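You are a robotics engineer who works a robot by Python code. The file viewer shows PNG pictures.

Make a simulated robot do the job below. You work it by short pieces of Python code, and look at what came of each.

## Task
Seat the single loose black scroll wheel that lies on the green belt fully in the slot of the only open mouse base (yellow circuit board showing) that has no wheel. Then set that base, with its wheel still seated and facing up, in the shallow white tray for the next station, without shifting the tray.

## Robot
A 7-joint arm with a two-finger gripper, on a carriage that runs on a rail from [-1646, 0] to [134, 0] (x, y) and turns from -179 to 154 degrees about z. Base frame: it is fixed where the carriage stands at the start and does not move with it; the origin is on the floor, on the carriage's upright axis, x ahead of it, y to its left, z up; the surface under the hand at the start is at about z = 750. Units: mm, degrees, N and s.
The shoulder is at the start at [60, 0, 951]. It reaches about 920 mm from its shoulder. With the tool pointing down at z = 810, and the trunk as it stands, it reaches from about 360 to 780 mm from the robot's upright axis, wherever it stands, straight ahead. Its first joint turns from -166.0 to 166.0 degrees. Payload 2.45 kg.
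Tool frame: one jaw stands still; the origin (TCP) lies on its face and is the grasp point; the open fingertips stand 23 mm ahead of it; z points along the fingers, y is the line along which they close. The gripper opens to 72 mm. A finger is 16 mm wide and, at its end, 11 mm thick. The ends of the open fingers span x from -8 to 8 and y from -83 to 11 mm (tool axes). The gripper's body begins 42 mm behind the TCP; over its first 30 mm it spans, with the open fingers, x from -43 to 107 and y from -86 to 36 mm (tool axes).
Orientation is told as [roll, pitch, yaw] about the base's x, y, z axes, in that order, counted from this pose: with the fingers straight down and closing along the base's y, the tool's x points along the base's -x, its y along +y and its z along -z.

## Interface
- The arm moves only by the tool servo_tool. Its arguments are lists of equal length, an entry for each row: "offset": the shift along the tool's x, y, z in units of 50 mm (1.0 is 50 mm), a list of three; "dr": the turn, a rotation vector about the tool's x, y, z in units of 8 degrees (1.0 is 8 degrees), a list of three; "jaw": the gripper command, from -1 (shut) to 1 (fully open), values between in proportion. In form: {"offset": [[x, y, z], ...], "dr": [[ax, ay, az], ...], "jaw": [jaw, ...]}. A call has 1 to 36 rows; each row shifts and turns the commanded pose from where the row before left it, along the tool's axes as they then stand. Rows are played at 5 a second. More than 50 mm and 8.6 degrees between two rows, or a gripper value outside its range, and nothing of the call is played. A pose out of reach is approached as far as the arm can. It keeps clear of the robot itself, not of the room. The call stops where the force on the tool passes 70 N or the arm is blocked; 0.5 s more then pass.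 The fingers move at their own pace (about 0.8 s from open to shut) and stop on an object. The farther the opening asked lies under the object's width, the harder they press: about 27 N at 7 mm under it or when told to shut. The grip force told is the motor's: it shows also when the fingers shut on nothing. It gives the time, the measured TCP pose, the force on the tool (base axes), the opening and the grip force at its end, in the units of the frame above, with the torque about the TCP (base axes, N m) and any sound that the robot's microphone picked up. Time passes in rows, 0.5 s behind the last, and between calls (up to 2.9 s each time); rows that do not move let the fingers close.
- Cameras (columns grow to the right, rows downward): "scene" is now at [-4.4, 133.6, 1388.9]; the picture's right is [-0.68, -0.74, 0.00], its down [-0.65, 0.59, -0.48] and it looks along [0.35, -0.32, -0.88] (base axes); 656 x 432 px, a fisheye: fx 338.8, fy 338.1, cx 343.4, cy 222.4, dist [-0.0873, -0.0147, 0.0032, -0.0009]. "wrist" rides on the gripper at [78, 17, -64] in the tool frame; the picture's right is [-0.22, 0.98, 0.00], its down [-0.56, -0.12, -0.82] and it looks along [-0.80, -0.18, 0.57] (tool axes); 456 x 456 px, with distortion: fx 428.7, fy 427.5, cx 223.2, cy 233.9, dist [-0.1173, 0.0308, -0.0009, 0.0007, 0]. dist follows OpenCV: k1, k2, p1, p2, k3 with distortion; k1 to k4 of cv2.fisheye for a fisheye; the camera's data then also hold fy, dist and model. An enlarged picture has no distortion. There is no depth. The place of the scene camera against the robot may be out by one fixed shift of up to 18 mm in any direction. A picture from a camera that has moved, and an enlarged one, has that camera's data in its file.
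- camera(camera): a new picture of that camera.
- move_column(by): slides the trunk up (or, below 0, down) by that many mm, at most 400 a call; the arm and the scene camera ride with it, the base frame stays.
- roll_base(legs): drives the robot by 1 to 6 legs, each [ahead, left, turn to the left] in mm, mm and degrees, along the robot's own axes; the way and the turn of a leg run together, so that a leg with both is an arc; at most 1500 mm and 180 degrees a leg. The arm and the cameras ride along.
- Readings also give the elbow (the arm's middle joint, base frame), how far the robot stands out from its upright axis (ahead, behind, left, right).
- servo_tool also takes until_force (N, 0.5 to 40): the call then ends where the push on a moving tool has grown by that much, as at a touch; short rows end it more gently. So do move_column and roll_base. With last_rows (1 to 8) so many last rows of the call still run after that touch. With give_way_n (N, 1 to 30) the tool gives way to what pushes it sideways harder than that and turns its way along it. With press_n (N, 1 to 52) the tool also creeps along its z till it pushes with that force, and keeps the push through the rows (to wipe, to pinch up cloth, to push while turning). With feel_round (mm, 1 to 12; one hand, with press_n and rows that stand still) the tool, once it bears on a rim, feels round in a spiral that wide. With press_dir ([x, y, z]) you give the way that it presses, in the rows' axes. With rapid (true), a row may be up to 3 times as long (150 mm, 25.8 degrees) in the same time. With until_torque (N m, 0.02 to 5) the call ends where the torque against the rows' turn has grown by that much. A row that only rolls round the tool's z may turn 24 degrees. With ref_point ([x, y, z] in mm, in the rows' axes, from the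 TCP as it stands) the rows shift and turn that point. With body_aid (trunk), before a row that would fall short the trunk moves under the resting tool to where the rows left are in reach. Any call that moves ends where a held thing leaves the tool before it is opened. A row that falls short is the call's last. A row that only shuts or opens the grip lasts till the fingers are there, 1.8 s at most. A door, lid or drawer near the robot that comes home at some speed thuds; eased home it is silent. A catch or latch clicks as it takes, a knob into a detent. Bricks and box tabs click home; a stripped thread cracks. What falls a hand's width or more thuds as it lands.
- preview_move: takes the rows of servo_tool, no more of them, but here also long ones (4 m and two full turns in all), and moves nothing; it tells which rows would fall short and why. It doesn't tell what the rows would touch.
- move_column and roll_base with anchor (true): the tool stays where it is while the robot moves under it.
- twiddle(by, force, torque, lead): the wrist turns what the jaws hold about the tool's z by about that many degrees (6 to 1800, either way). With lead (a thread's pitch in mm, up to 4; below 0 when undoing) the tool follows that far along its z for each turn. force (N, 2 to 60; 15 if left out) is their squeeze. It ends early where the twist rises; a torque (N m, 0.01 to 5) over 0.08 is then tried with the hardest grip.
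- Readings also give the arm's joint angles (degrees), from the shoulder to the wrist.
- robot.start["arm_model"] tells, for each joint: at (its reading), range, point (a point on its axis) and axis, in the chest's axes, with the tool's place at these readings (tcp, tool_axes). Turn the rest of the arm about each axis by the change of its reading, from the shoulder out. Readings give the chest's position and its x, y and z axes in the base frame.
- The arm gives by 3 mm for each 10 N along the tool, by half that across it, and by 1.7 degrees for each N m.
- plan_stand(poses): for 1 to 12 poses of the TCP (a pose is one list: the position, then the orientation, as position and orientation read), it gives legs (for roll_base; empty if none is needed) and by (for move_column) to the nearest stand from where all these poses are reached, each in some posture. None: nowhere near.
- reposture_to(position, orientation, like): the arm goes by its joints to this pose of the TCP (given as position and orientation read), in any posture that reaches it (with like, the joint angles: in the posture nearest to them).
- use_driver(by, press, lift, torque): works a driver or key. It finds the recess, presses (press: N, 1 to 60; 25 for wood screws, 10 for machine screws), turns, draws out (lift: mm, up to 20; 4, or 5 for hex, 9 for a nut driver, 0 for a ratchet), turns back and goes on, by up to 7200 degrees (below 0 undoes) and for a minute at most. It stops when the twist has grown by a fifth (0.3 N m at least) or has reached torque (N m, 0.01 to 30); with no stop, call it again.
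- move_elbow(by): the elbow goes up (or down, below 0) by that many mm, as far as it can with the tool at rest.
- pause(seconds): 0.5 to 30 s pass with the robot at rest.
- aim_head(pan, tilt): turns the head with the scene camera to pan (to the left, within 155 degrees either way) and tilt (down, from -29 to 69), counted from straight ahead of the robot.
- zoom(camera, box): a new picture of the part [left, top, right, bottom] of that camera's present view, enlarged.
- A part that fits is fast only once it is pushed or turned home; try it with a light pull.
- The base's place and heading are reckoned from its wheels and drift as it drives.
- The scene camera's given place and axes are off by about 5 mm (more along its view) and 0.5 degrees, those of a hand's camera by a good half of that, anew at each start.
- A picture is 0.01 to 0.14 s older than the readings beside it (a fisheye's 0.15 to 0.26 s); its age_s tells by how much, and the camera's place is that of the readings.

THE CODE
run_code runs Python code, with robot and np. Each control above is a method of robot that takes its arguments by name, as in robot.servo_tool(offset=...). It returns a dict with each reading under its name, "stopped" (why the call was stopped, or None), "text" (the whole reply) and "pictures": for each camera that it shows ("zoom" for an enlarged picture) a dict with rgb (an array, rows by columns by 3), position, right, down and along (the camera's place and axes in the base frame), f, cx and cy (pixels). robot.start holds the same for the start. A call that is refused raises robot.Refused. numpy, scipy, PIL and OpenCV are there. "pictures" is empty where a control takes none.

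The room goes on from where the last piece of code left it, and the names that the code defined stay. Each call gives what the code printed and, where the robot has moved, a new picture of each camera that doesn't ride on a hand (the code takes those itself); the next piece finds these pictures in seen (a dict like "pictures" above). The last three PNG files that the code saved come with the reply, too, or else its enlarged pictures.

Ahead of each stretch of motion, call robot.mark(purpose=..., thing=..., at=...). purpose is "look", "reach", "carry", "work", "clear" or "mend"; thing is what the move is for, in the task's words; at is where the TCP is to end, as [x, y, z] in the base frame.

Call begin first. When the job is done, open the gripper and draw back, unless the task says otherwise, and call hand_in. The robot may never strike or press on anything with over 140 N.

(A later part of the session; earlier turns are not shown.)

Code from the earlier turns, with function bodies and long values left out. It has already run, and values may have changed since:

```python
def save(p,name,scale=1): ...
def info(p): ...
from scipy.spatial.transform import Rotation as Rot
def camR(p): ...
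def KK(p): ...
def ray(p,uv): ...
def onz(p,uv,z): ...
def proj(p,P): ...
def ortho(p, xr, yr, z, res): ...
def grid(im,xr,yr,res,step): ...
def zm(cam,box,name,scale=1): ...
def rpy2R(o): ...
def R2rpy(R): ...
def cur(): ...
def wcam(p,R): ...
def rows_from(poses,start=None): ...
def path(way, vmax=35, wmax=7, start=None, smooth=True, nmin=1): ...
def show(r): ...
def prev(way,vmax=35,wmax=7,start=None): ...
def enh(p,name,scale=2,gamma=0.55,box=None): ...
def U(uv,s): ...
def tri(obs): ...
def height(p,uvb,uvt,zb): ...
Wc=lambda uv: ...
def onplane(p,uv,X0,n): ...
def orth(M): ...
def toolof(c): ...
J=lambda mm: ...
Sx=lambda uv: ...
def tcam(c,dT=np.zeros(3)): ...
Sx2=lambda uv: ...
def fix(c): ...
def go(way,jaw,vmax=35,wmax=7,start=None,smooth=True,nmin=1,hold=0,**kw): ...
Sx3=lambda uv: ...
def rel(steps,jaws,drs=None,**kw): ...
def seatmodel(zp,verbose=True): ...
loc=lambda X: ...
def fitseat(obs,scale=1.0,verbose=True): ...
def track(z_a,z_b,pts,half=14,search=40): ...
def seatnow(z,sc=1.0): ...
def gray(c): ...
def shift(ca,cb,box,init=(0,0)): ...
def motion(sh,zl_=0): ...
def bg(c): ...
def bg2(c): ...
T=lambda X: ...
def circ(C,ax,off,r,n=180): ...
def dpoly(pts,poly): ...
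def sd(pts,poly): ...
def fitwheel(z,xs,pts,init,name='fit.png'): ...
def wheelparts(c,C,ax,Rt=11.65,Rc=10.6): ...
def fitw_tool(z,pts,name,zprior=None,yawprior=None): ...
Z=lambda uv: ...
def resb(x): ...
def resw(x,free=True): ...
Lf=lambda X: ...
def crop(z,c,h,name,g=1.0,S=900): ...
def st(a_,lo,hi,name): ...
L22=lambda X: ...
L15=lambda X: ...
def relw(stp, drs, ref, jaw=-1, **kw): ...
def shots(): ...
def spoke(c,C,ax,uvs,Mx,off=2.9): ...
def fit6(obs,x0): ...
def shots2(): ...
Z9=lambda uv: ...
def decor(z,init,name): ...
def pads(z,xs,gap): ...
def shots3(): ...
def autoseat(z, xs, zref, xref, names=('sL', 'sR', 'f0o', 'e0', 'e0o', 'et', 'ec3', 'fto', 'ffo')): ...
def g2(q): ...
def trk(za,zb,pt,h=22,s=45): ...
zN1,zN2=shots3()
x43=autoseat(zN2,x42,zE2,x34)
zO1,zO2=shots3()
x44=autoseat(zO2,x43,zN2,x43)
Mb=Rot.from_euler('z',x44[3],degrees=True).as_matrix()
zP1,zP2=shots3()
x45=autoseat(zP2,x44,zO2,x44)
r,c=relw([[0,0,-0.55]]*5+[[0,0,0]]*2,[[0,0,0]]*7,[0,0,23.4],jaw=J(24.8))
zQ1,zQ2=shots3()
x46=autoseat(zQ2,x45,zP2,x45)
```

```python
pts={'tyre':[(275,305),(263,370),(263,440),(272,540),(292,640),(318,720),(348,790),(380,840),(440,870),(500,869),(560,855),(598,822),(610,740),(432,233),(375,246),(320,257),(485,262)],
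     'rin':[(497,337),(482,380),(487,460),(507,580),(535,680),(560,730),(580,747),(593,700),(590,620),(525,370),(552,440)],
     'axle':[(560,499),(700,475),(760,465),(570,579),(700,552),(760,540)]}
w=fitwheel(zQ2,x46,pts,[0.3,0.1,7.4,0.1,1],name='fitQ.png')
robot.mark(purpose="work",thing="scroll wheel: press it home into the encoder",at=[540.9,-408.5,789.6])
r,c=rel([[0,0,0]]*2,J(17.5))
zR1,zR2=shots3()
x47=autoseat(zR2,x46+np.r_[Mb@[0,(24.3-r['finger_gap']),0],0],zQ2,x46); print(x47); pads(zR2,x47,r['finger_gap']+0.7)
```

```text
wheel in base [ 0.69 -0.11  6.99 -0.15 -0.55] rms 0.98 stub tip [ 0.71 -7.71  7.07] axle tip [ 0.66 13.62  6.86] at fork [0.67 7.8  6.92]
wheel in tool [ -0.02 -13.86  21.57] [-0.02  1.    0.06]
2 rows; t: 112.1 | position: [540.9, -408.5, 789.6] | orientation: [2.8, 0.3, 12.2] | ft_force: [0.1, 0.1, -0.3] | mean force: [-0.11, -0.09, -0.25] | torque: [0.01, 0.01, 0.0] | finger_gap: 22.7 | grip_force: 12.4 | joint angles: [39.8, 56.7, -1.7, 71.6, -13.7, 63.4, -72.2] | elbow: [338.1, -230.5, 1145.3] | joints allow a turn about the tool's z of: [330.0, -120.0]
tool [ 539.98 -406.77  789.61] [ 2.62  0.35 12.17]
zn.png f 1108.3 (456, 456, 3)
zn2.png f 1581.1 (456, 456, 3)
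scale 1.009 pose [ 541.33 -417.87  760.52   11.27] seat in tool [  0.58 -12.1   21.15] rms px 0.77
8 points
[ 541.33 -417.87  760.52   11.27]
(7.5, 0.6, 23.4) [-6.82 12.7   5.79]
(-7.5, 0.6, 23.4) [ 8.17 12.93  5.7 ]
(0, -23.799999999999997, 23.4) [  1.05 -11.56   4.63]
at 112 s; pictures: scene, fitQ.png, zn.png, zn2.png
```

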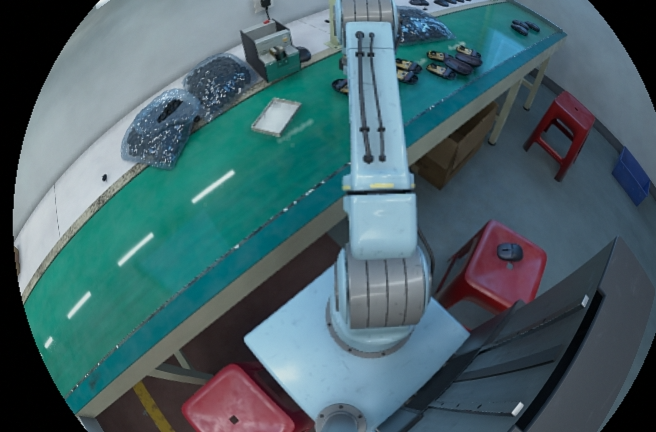

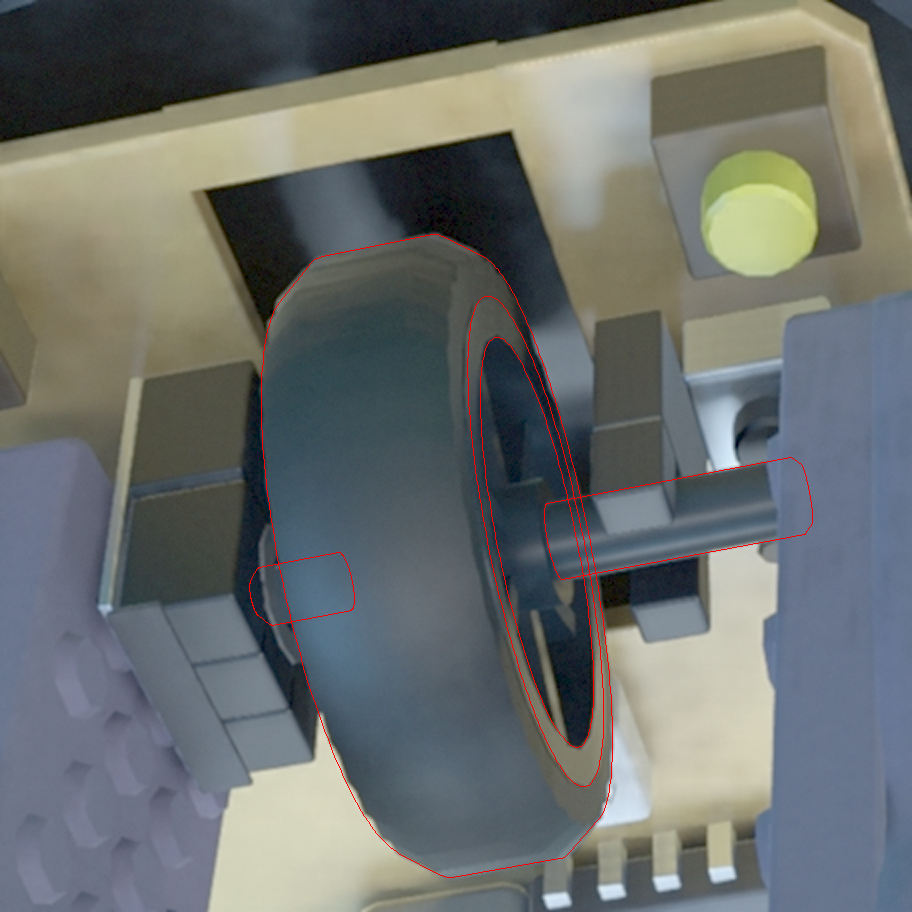

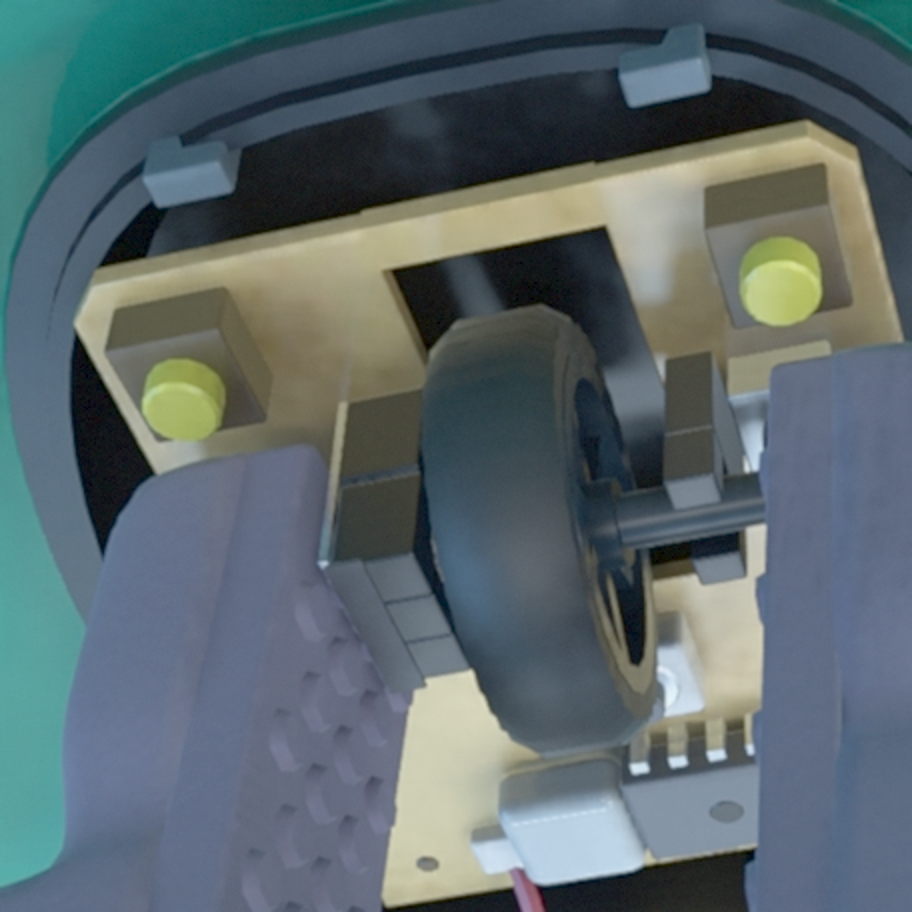

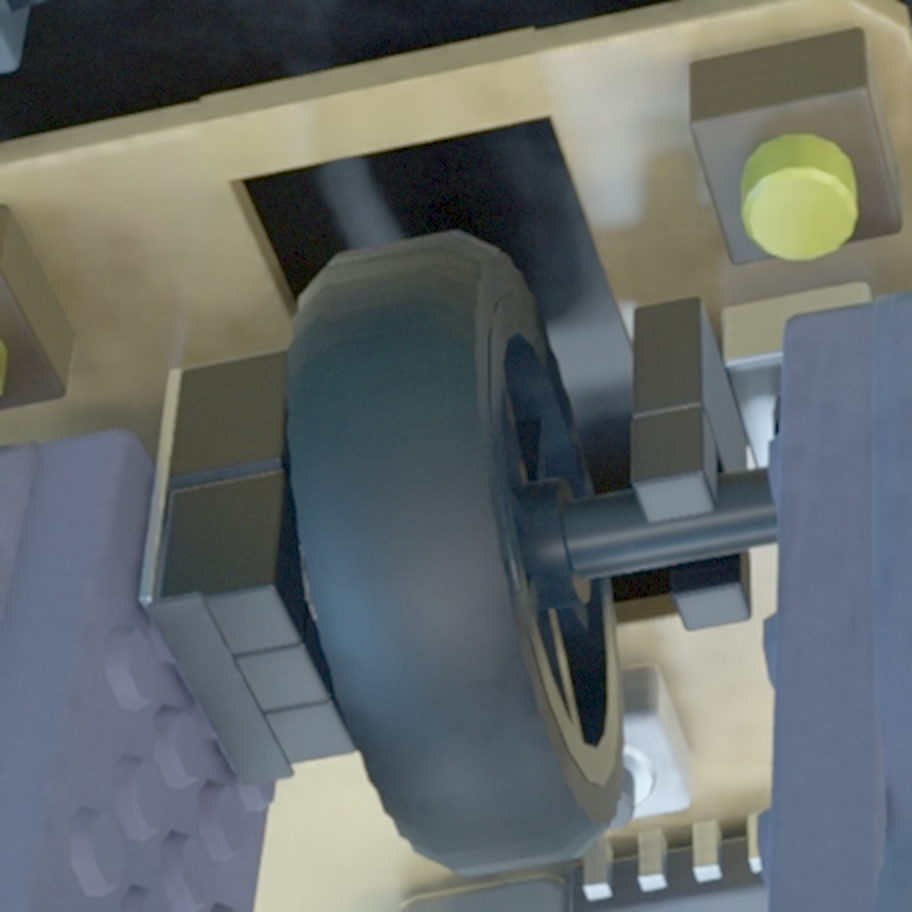

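```python
print(r['text'])
pts={'tyre':[(299,300),(288,370),(289,440),(299,540),(318,640),(342,720),(372,790),(402,840),(460,869),(520,869),(580,857),(615,818),(623,740),(457,230),(400,240),(345,251),(508,258)],
     'rin':[(517,335),(503,380),(508,460),(527,580),(553,680),(575,730),(593,746),(606,700),(602,620),(543,370),(568,440)],
     'axle':[(580,498),(740,473),(765,469),(590,578),(700,557),(760,546)]}
w=fitwheel(zR2,x47,pts,[0.3,-0.8,7.4,0.1,1],name='fitR.png')
```

```text
t: 112.1
position: [540.9, -408.5, 789.6]
orientation: [2.8, 0.3, 12.2]
ft_force: [0.1, 0.1, -0.3]
mean force: [-0.11, -0.09, -0.25]
torque: [0.01, 0.01, 0.0]
finger_gap: 22.7
grip_force: 12.4
joint angles: [39.8, 56.7, -1.7, 71.6, -13.7, 63.4, -72.2]
elbow: [338.1, -230.5, 1145.3]
joints allow a turn about the tool's z of: [330.0, -120.0]
trunk travel left (down, up): [-433.0, 157.0]
robot x, y, heading: [-0.8, 1.2, -0.0]
stands out: [608.0, 1856.0, 221.0, 492.0]
chest position: [0.4, -0.4, 949.8]
chest axes: [[1.0, 0.0, 0.0], [0.0, 1.0, 0.0], [0.0, 0.0, 1.0]]
head pan, tilt: [-42.6, 61.3]
wheel in base [ 0.94 -1.02  6.95  1.66 -0.78] rms 0.78 stub tip [ 0.72 -8.62  7.06] axle tip [ 1.34 12.7   6.77] at fork [1.19 7.8  6.83]
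wheel in tool [ -0.04 -13.17  21.56] [-0.04  1.    0.06]
at 112 s; pictures: fitR.png
```

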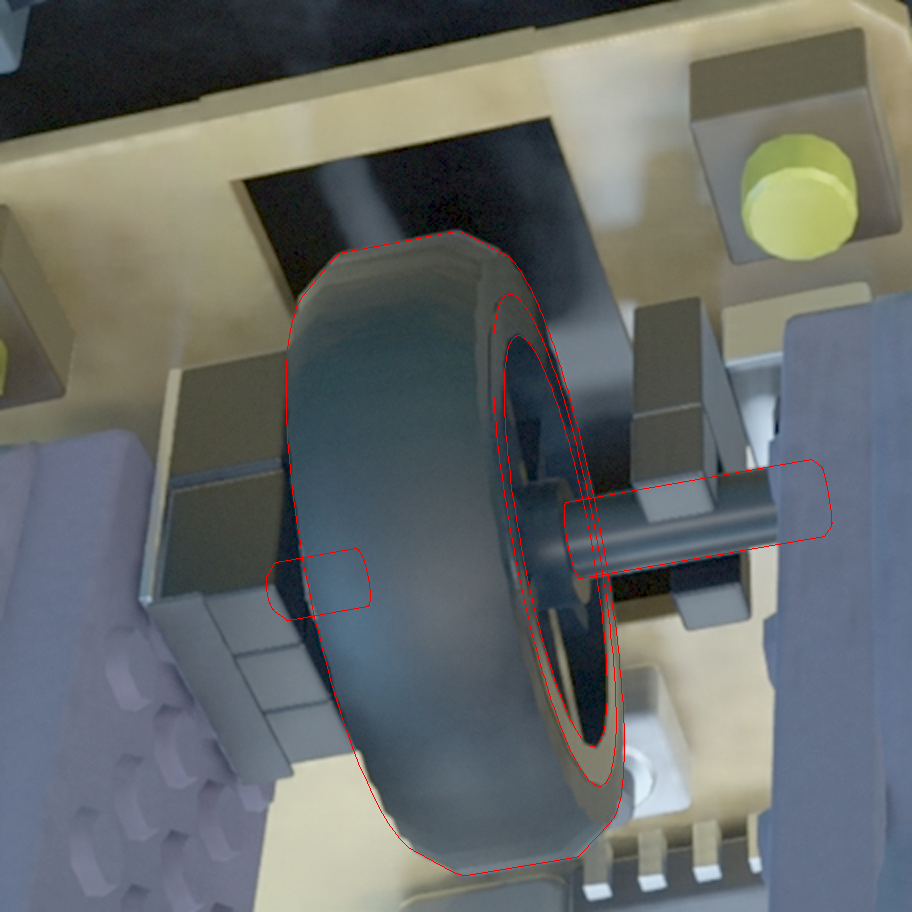

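```python
r,c=rel([[0,0,0]],J(12.5))
zS1,zS2=shots3()
x48=autoseat(zS2,x47+np.r_[Mb@[0,(22.7-r['finger_gap']),0],0],zQ2,x46,names=('sL','sR','f0o','e0o','et','fto','ffo','eb1','eb2','cR')); print(x48); pads(zS2,x48,r['finger_gap']+0.7)
P2={'enc top':(205,595),'enc far':(290,765),'fork':(712,490),'fork2':(745,615),'wheel near':(457,235),'wheel far':(460,862),'wheel far r':(590,845),'hub':(580,590),'rim':(595,740)}
for n,p_ in P2.items(): print(n,trk(zR2,zS2,p_,h=18,s=25))
```

```text
1 rows; t: 117.3 | position: [540.8, -408.5, 789.7] | orientation: [2.8, 0.3, 12.2] | ft_force: [0.0, 0.4, 0.3] | mean force: [-0.22, -0.15, 0.12] | torque: [0.04, 0.01, 0.0] | finger_gap: 21.1 | grip_force: 22.6 | joint angles: [39.8, 56.7, -1.7, 71.6, -13.7, 63.4, -72.2] | elbow: [338.1, -230.5, 1145.3] | joints allow a turn about the tool's z of: [330.0, -120.0]
tool [ 539.98 -406.85  789.72] [ 2.64  0.34 12.17]
zn.png f 1108.3 (456, 456, 3)
zn2.png f 1581.1 (456, 456, 3)
scale 1.009 pose [ 541.11 -416.48  760.57   11.36] seat in tool [  0.5  -10.63  21.26] rms px 0.22
9 points
[ 541.11 -416.48  760.57   11.36]
(7.5, 0.6, 23.4) [-6.87 11.24  5.84]
(-7.5, 0.6, 23.4) [ 8.13 11.45  5.75]
(0, -22.2, 23.4) [  0.95 -11.43   4.74]
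enc top (array([18. , -5.3]), 0.9)
enc far (array([19.8, 10.5]), 0.87)
fork (array([25., -3.]), 0.63)
fork2 (array([-0.2,  0.8]), 0.62)
wheel near (array([ 4.2, -0.2]), 0.98)
wheel far (array([4.5, 0.4]), 0.98)
wheel far r (array([ 25., -16.]), 0.77)
hub (array([ 3.7, -0.7]), 0.89)
rim (array([ 3.8, -0.4]), 0.99)
at 120 s; pictures: scene, zn.png, zn2.png
```

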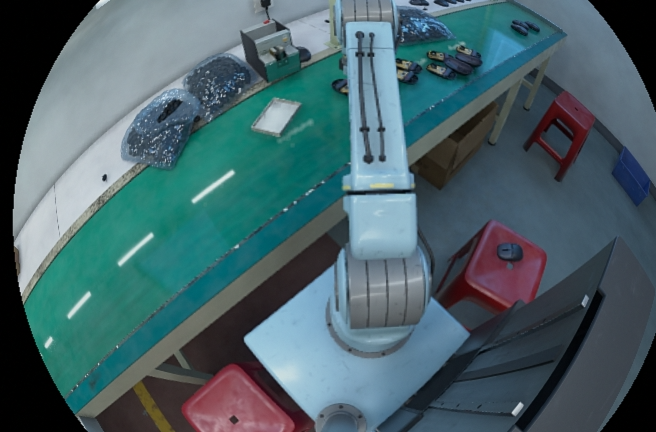

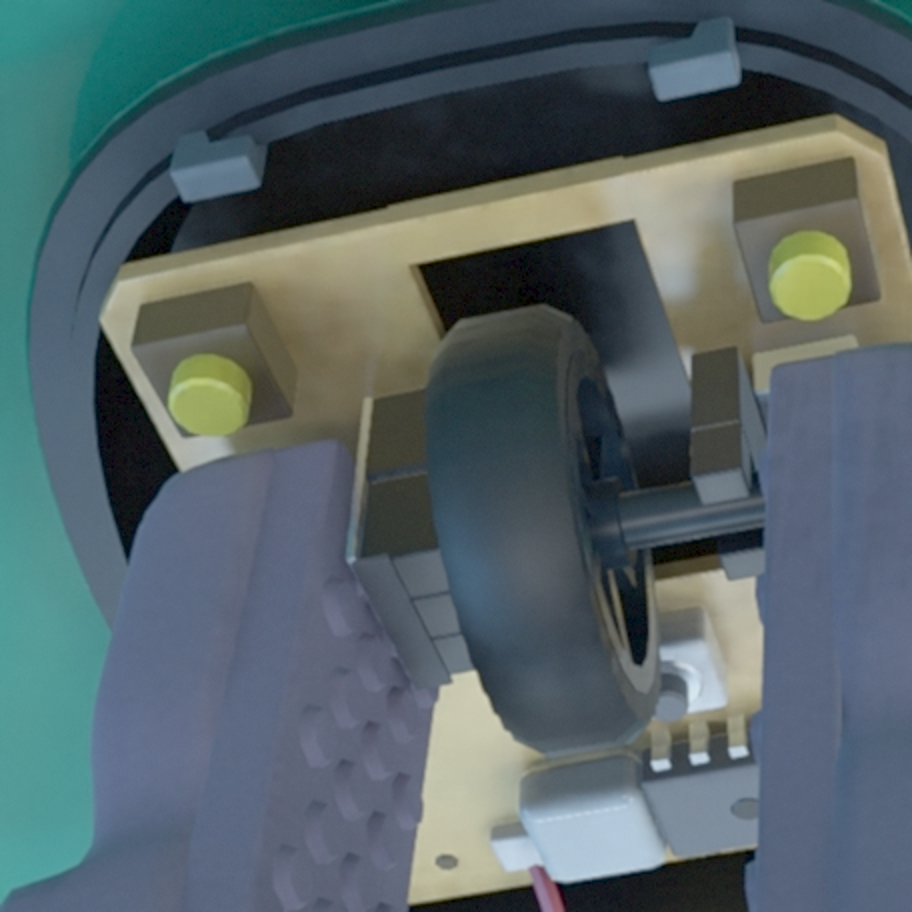

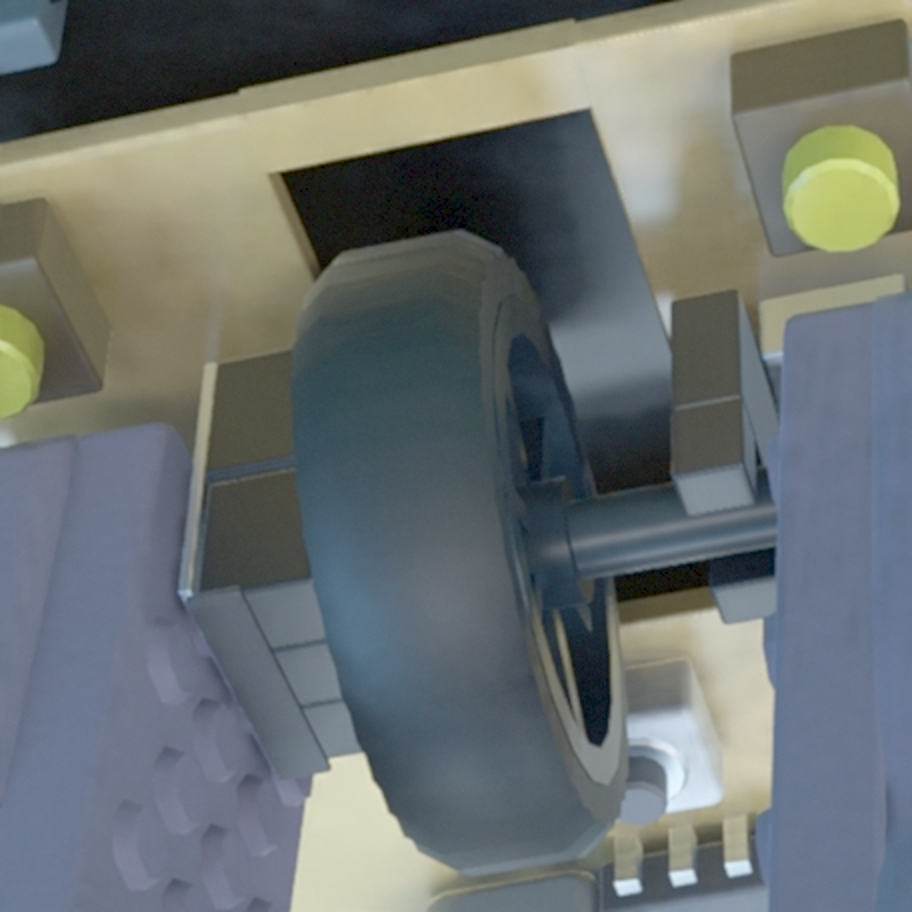

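```python
ptsS={k:[(x+4,y) for x,y in v] for k,v in pts.items()}
w=fitwheel(zS2,x48,ptsS,[0.3,-2,7.4,0.1,1],name='fitS.png')
r,c=rel([[0,0,0]]*3,[J(17),J(21),J(25.2)])
zT1,zT2=shots3()
NM=('sL','sR','f0o','e0o','et','fto','ffo','eb1','eb2','cR')
x49=autoseat(zT2,x48+np.r_[Mb@[0,-1.5,0],0],zS2,x48,names=NM); print(x49); pads(zT2,x49,r['finger_gap']+0.7)
```

```text
wheel in base [ 0.9  -2.34  7.01  1.69 -0.71] rms 0.78 stub tip [ 0.68 -9.94  7.1 ] axle tip [ 1.31 11.38  6.84] at fork [1.2  7.79 6.88]
wheel in tool [ -0.07 -13.02  21.55] [-0.04  1.    0.06]
3 rows; t: 127.3 | position: [540.8, -408.4, 789.7] | orientation: [2.9, 0.3, 12.2] | ft_force: [-1.0, 0.3, -0.1] | mean force: [-0.08, 0.14, 0.01] | torque: [0.0, 0.01, -0.01] | finger_gap: 25.4 | grip_force: 0.1 | joint angles: [39.8, 56.7, -1.7, 71.6, -13.7, 63.5, -72.2] | elbow: [338.1, -230.5, 1145.3] | joints allow a turn about the tool's z of: [330.0, -120.0]
tool [ 539.87 -406.7   789.71] [ 2.68  0.34 12.18]
zn.png f 1108.3 (456, 456, 3)
zn2.png f 1581.1 (456, 456, 3)
scale 1.009 pose [ 541.2  -417.13  760.43   11.58] seat in tool [  0.46 -11.46  21.35] rms px 0.1
8 points
[ 541.2  -417.13  760.43   11.58]
(7.5, 0.6, 23.4) [-6.87 12.09  5.98]
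(-7.5, 0.6, 23.4) [ 8.13 12.25  5.89]
(0, -26.499999999999996, 23.4) [  0.91 -14.9    4.67]
at 127 s; pictures: scene, fitS.png, zn.png, zn2.png
```

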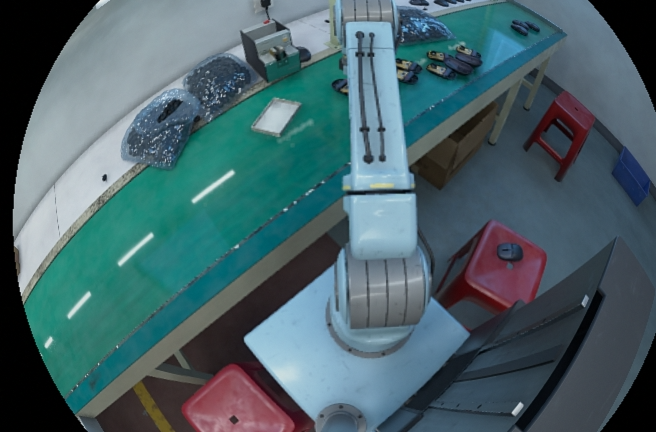

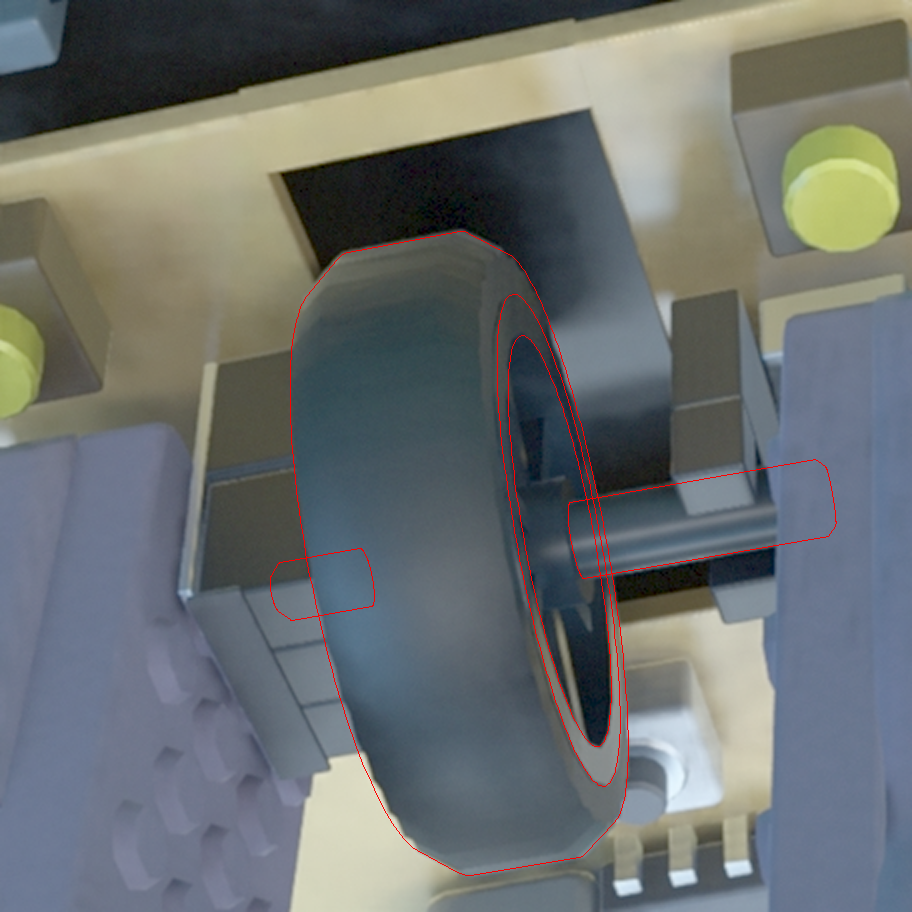

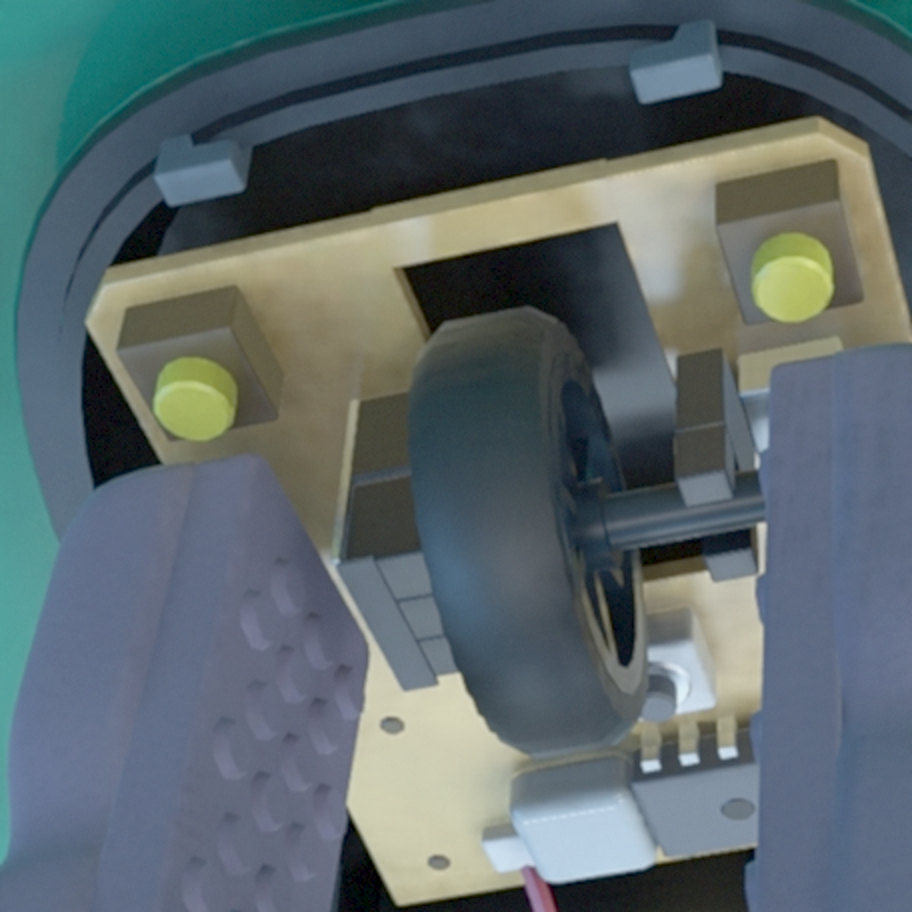

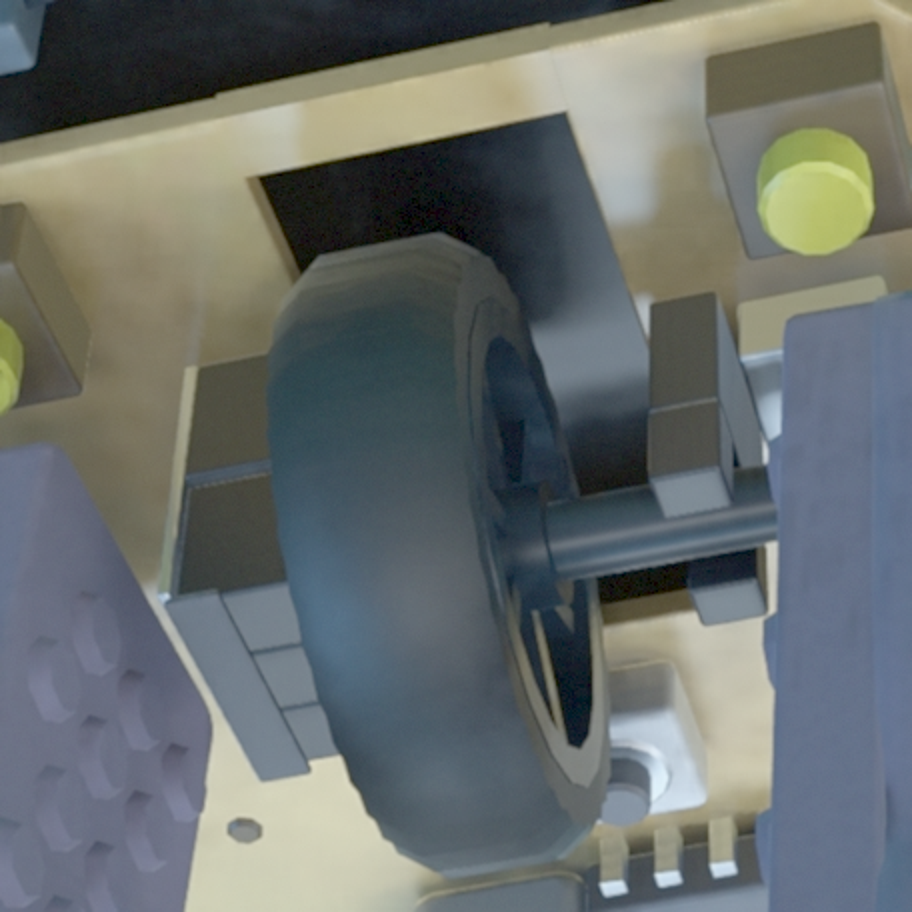

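```python
ptsT={k:[(x-17,y+2) for x,y in v] for k,v in pts.items()}
w=fitwheel(zT2,x49,ptsT,[0.3,-2,7.4,0.1,1],name='fitT.png')
Mb=Rot.from_euler('z',x49[3],degrees=True).as_matrix()
robot.mark(purpose="work",thing="scroll wheel: light pull to check that it is fast",at=[540.7,-407.9,799.0])
r,c=relw([[0,0.6,2.5],[0,0,5.0],[0,0,1.8],[0,0,0],[0,0,0]],[[0,0,0]]*5,[0,0,23.4],jaw=[J(25.2)]*4+[J(15.7)])
zU1,zU2=shots3()
```

```text
wheel in base [ 0.74 -2.31  7.15  2.21 -0.92] rms 0.78 stub tip [ 0.45 -9.9   7.27] axle tip [ 1.27 11.41  6.93] at fork [1.13 7.79 6.99]
wheel in tool [  0.05 -13.8   21.51] [-0.05  1.    0.06]
5 rows; t: 128.7 | position: [539.9, -408.5, 797.7] | orientation: [2.6, 0.4, 12.2] | ft_force: [-0.4, -0.6, 0.3] | mean force: [0.08, 0.13, -0.14] | torque: [0.0, 0.0, 0.0] | finger_gap: 15.4 | grip_force: 0.3 | joint angles: [39.8, 55.9, -1.8, 71.5, -14.1, 64.4, -72.5] | elbow: [332.0, -230.0, 1143.9] | joints allow a turn about the tool's z of: [330.0, -120.0]
tool [ 540.21 -407.97  798.14] [ 2.61  0.41 12.27]
zn.png f 1108.3 (456, 456, 3)
zn2.png f 1581.1 (456, 456, 3)
at 129 s; pictures: scene, fitT.png, zn.png, zn2.png
```

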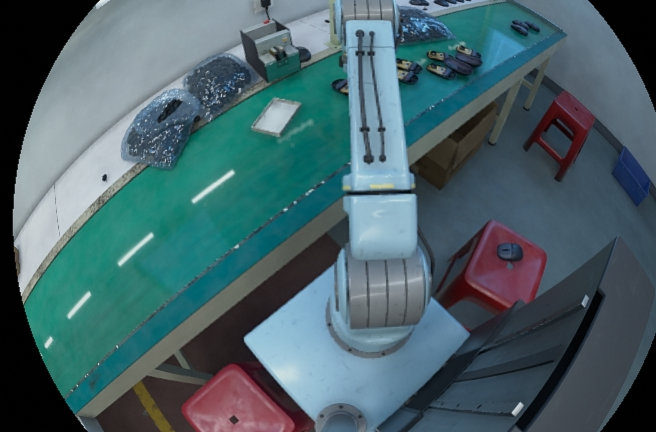

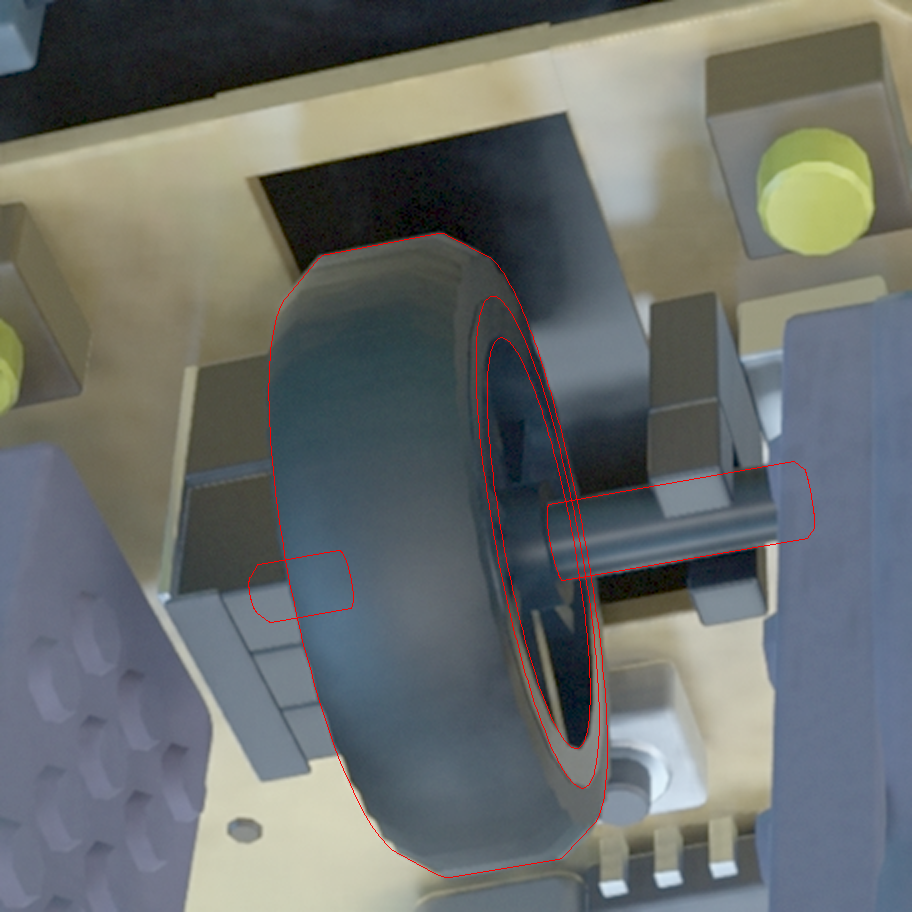

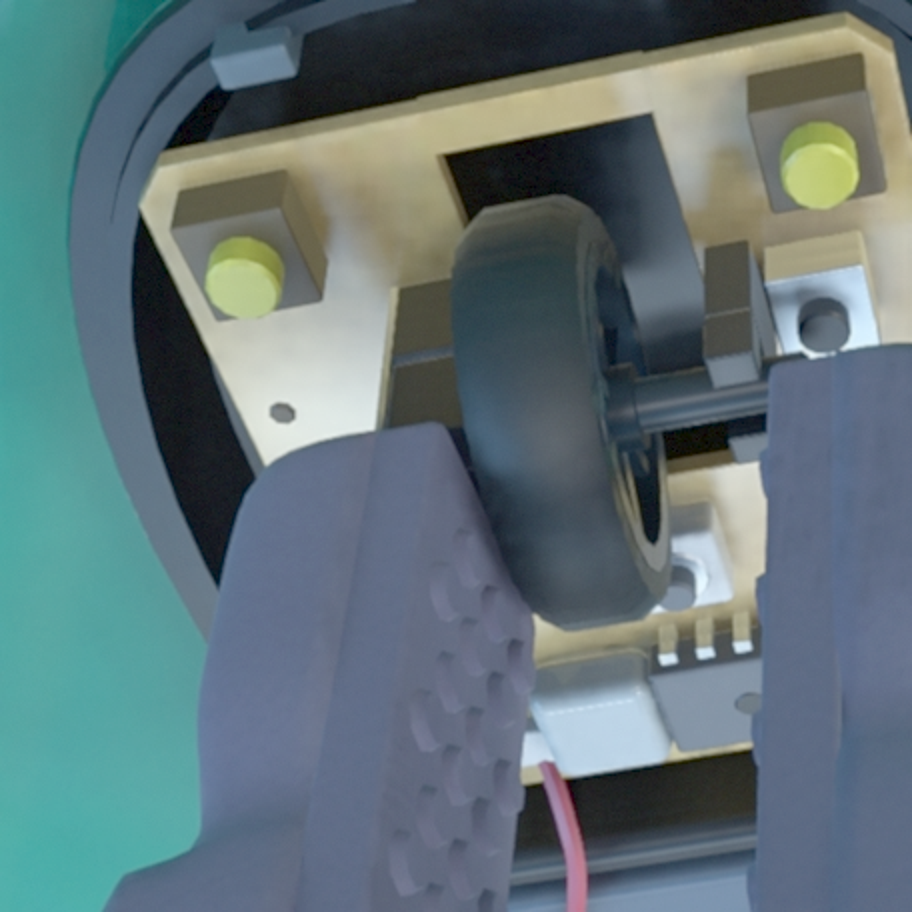

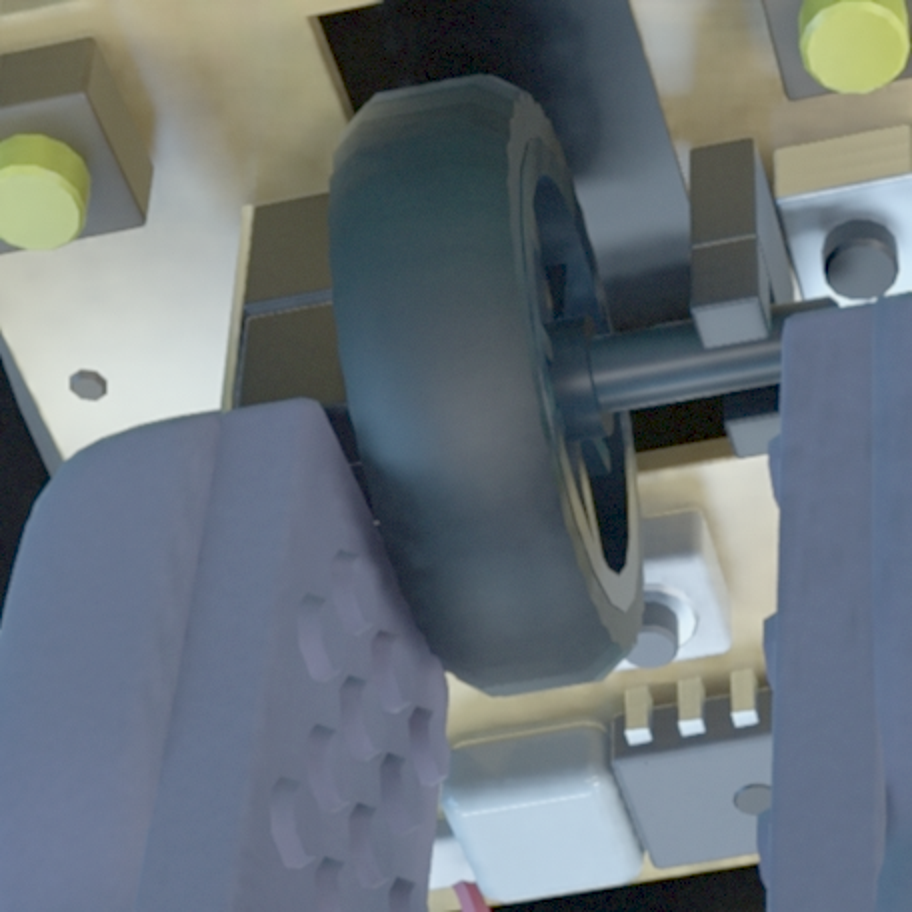

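```python
x50=autoseat(zU1,x49+np.r_[Mb@[0,2,0],0],zT1,x49,names=('sL','sR','f0o','f0i','e0o','ffo','cR','cL')); print(x50); pads(zU1,x50,r['finger_gap']+0.7)
ptsU={'tyre':[(340,140),(330,210),(332,290),(345,390),(365,470),(385,540),(415,620),(450,675),(495,695),(550,689),(605,679),(636,640),(643,570),(480,73),(430,81),(382,91),(528,94),(575,190),(600,280)],
      'rin':[(547,175),(534,215),(538,290),(555,400),(578,490),(598,550),(615,571),(628,530),(624,450),(572,220),(592,285)],
      'axle':[(610,334),(680,321),(815,298),(620,411),(700,396),(770,383)]}
w=fitwheel(zU2,x50,ptsU,[0.3,-2,7.4,0.1,1],name='fitU.png')
st=zm('scene',[235,85,325,150],'st.png',1.6)
```

```text
scale 1.009 pose [ 541.37 -416.94  759.86   10.82] seat in tool [  0.25 -10.4   30.42] rms px 0.43
8 points
[ 541.37 -416.94  759.86   10.82]
(7.5, 0.6, 23.4) [-7.16 10.5  14.98]
(-7.5, 0.6, 23.4) [ 7.83 10.88 14.88]
(0, -16.5, 23.4) [ 0.76 -6.38 14.15]
wheel in base [ 0.72 -2.19  7.09  1.63 -0.86] rms 0.75 stub tip [ 0.5  -9.79  7.2 ] axle tip [ 1.11 11.53  6.88] at fork [1.   7.79 6.94]
wheel in tool [ -0.11 -12.63  30.64] [-0.05  1.    0.06]
st.png f 2131.0 (656, 656, 3)
at 129 s; pictures: fitU.png, st.png
```

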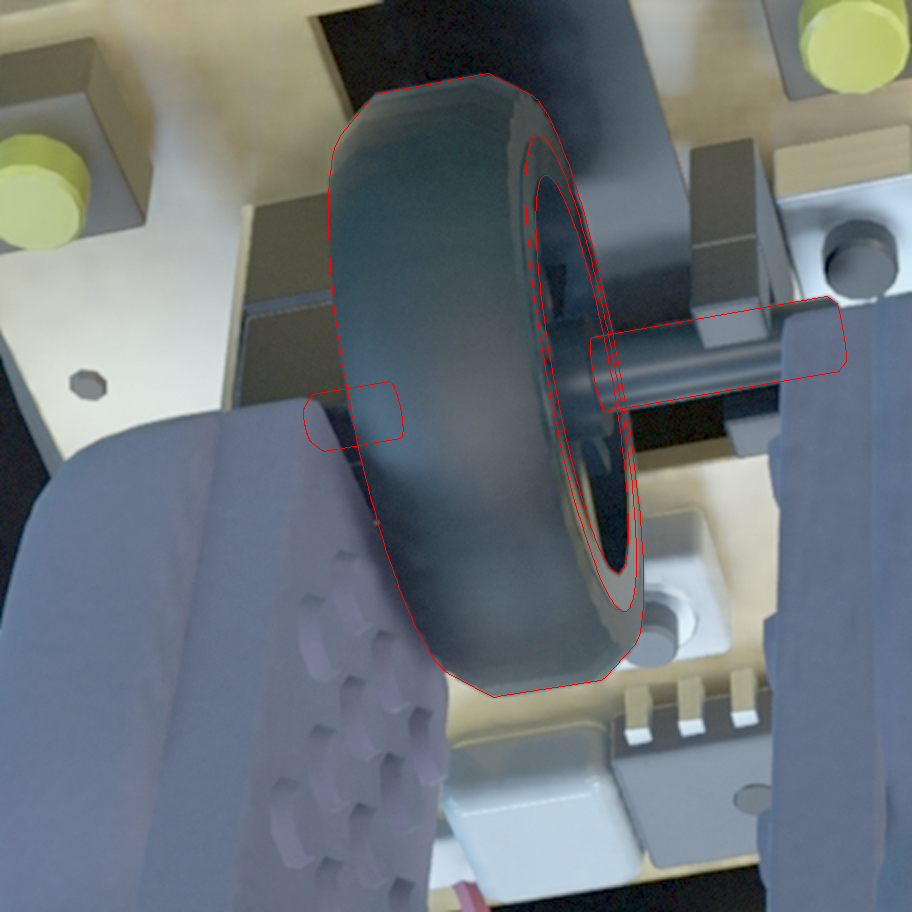

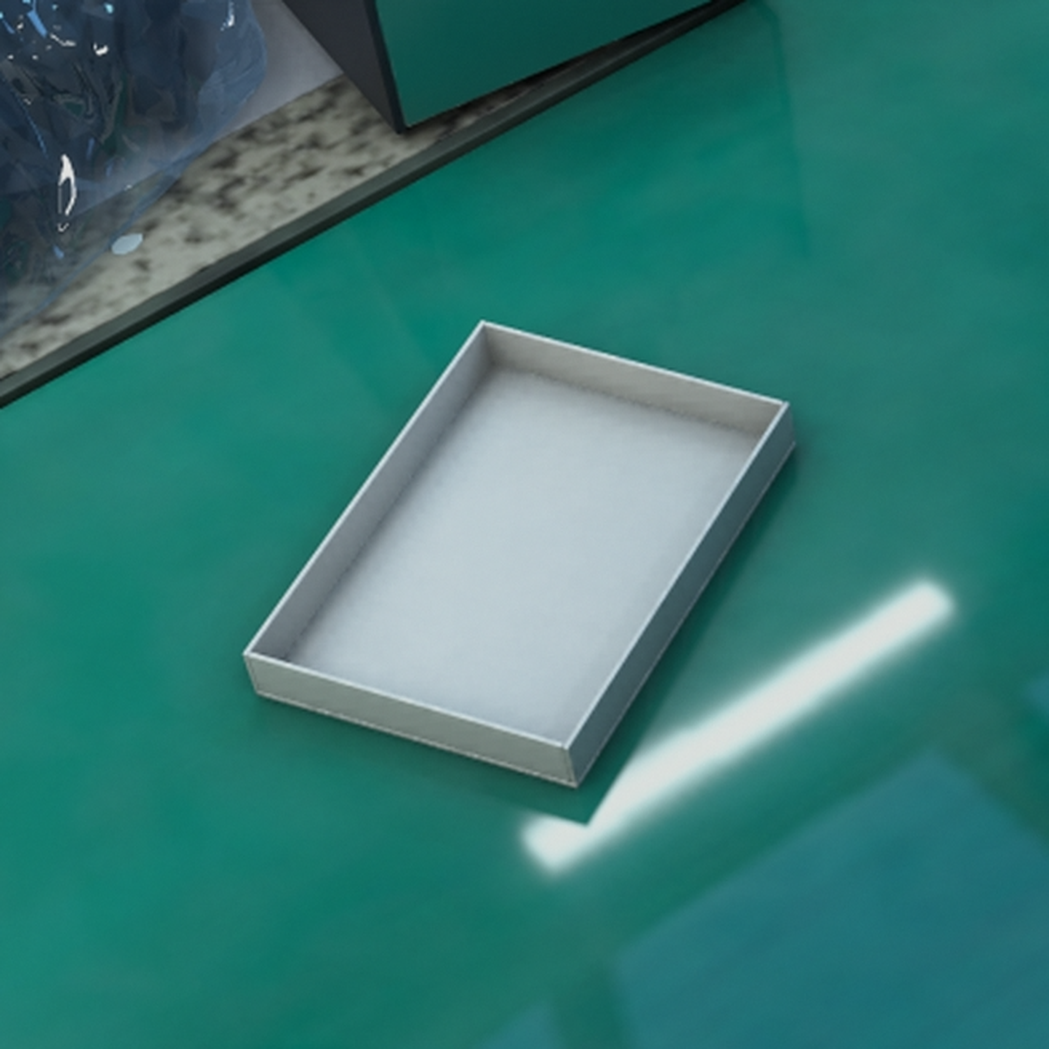

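```python
Mb=Rot.from_euler('z',x50[3],degrees=True).as_matrix()
robot.mark(purpose="reach",thing="mouse base with its wheel",at=[540.5,-405.0,789.3])
r,c=relw([[0.3,1.8,0],[0.3,1.4,0],[0.2,0,-1.5],[0.2,0,-4.5],[0,0,-3.3]],[[0,0,0]]*5,[0,0,23.4],jaw=J(28))
zV1,zV2=shots3()
x51=autoseat(zV2,x50,zT2,x49,names=NM); print(x51); pads(zV2,x51,r['finger_gap']+0.7)
```

```text
5 rows; t: 130.1 | position: [540.4, -405.6, 789.1] | orientation: [2.8, 0.3, 12.1] | ft_force: [-1.0, 0.2, 0.0] | torque: [-0.04, -0.02, -0.03] | finger_gap: 27.4 | grip_force: 0.1 | joint angles: [39.6, 56.3, -1.6, 72.5, -13.6, 62.7, -71.8] | elbow: [337.6, -229.7, 1145.0] | joints allow a turn about the tool's z of: [330.0, -120.0]
tool [ 540.56 -403.48  789.91] [ 2.58  0.28 12.19]
zn.png f 1108.3 (456, 456, 3)
zn2.png f 1581.1 (456, 456, 3)
scale 1.009 pose [ 541.74 -415.6   761.05   10.4 ] seat in tool [  0.99 -13.03  20.88] rms px 0.3
9 points
[ 541.74 -415.6   761.05   10.4 ]
(7.5, 0.6, 23.4) [-6.64 13.54  5.54]
(-7.5, 0.6, 23.4) [ 8.35 14.01  5.47]
(0, -28.499999999999996, 23.4) [  1.76 -15.28   4.2 ]
at 130 s; pictures: scene, zn.png, zn2.png
```

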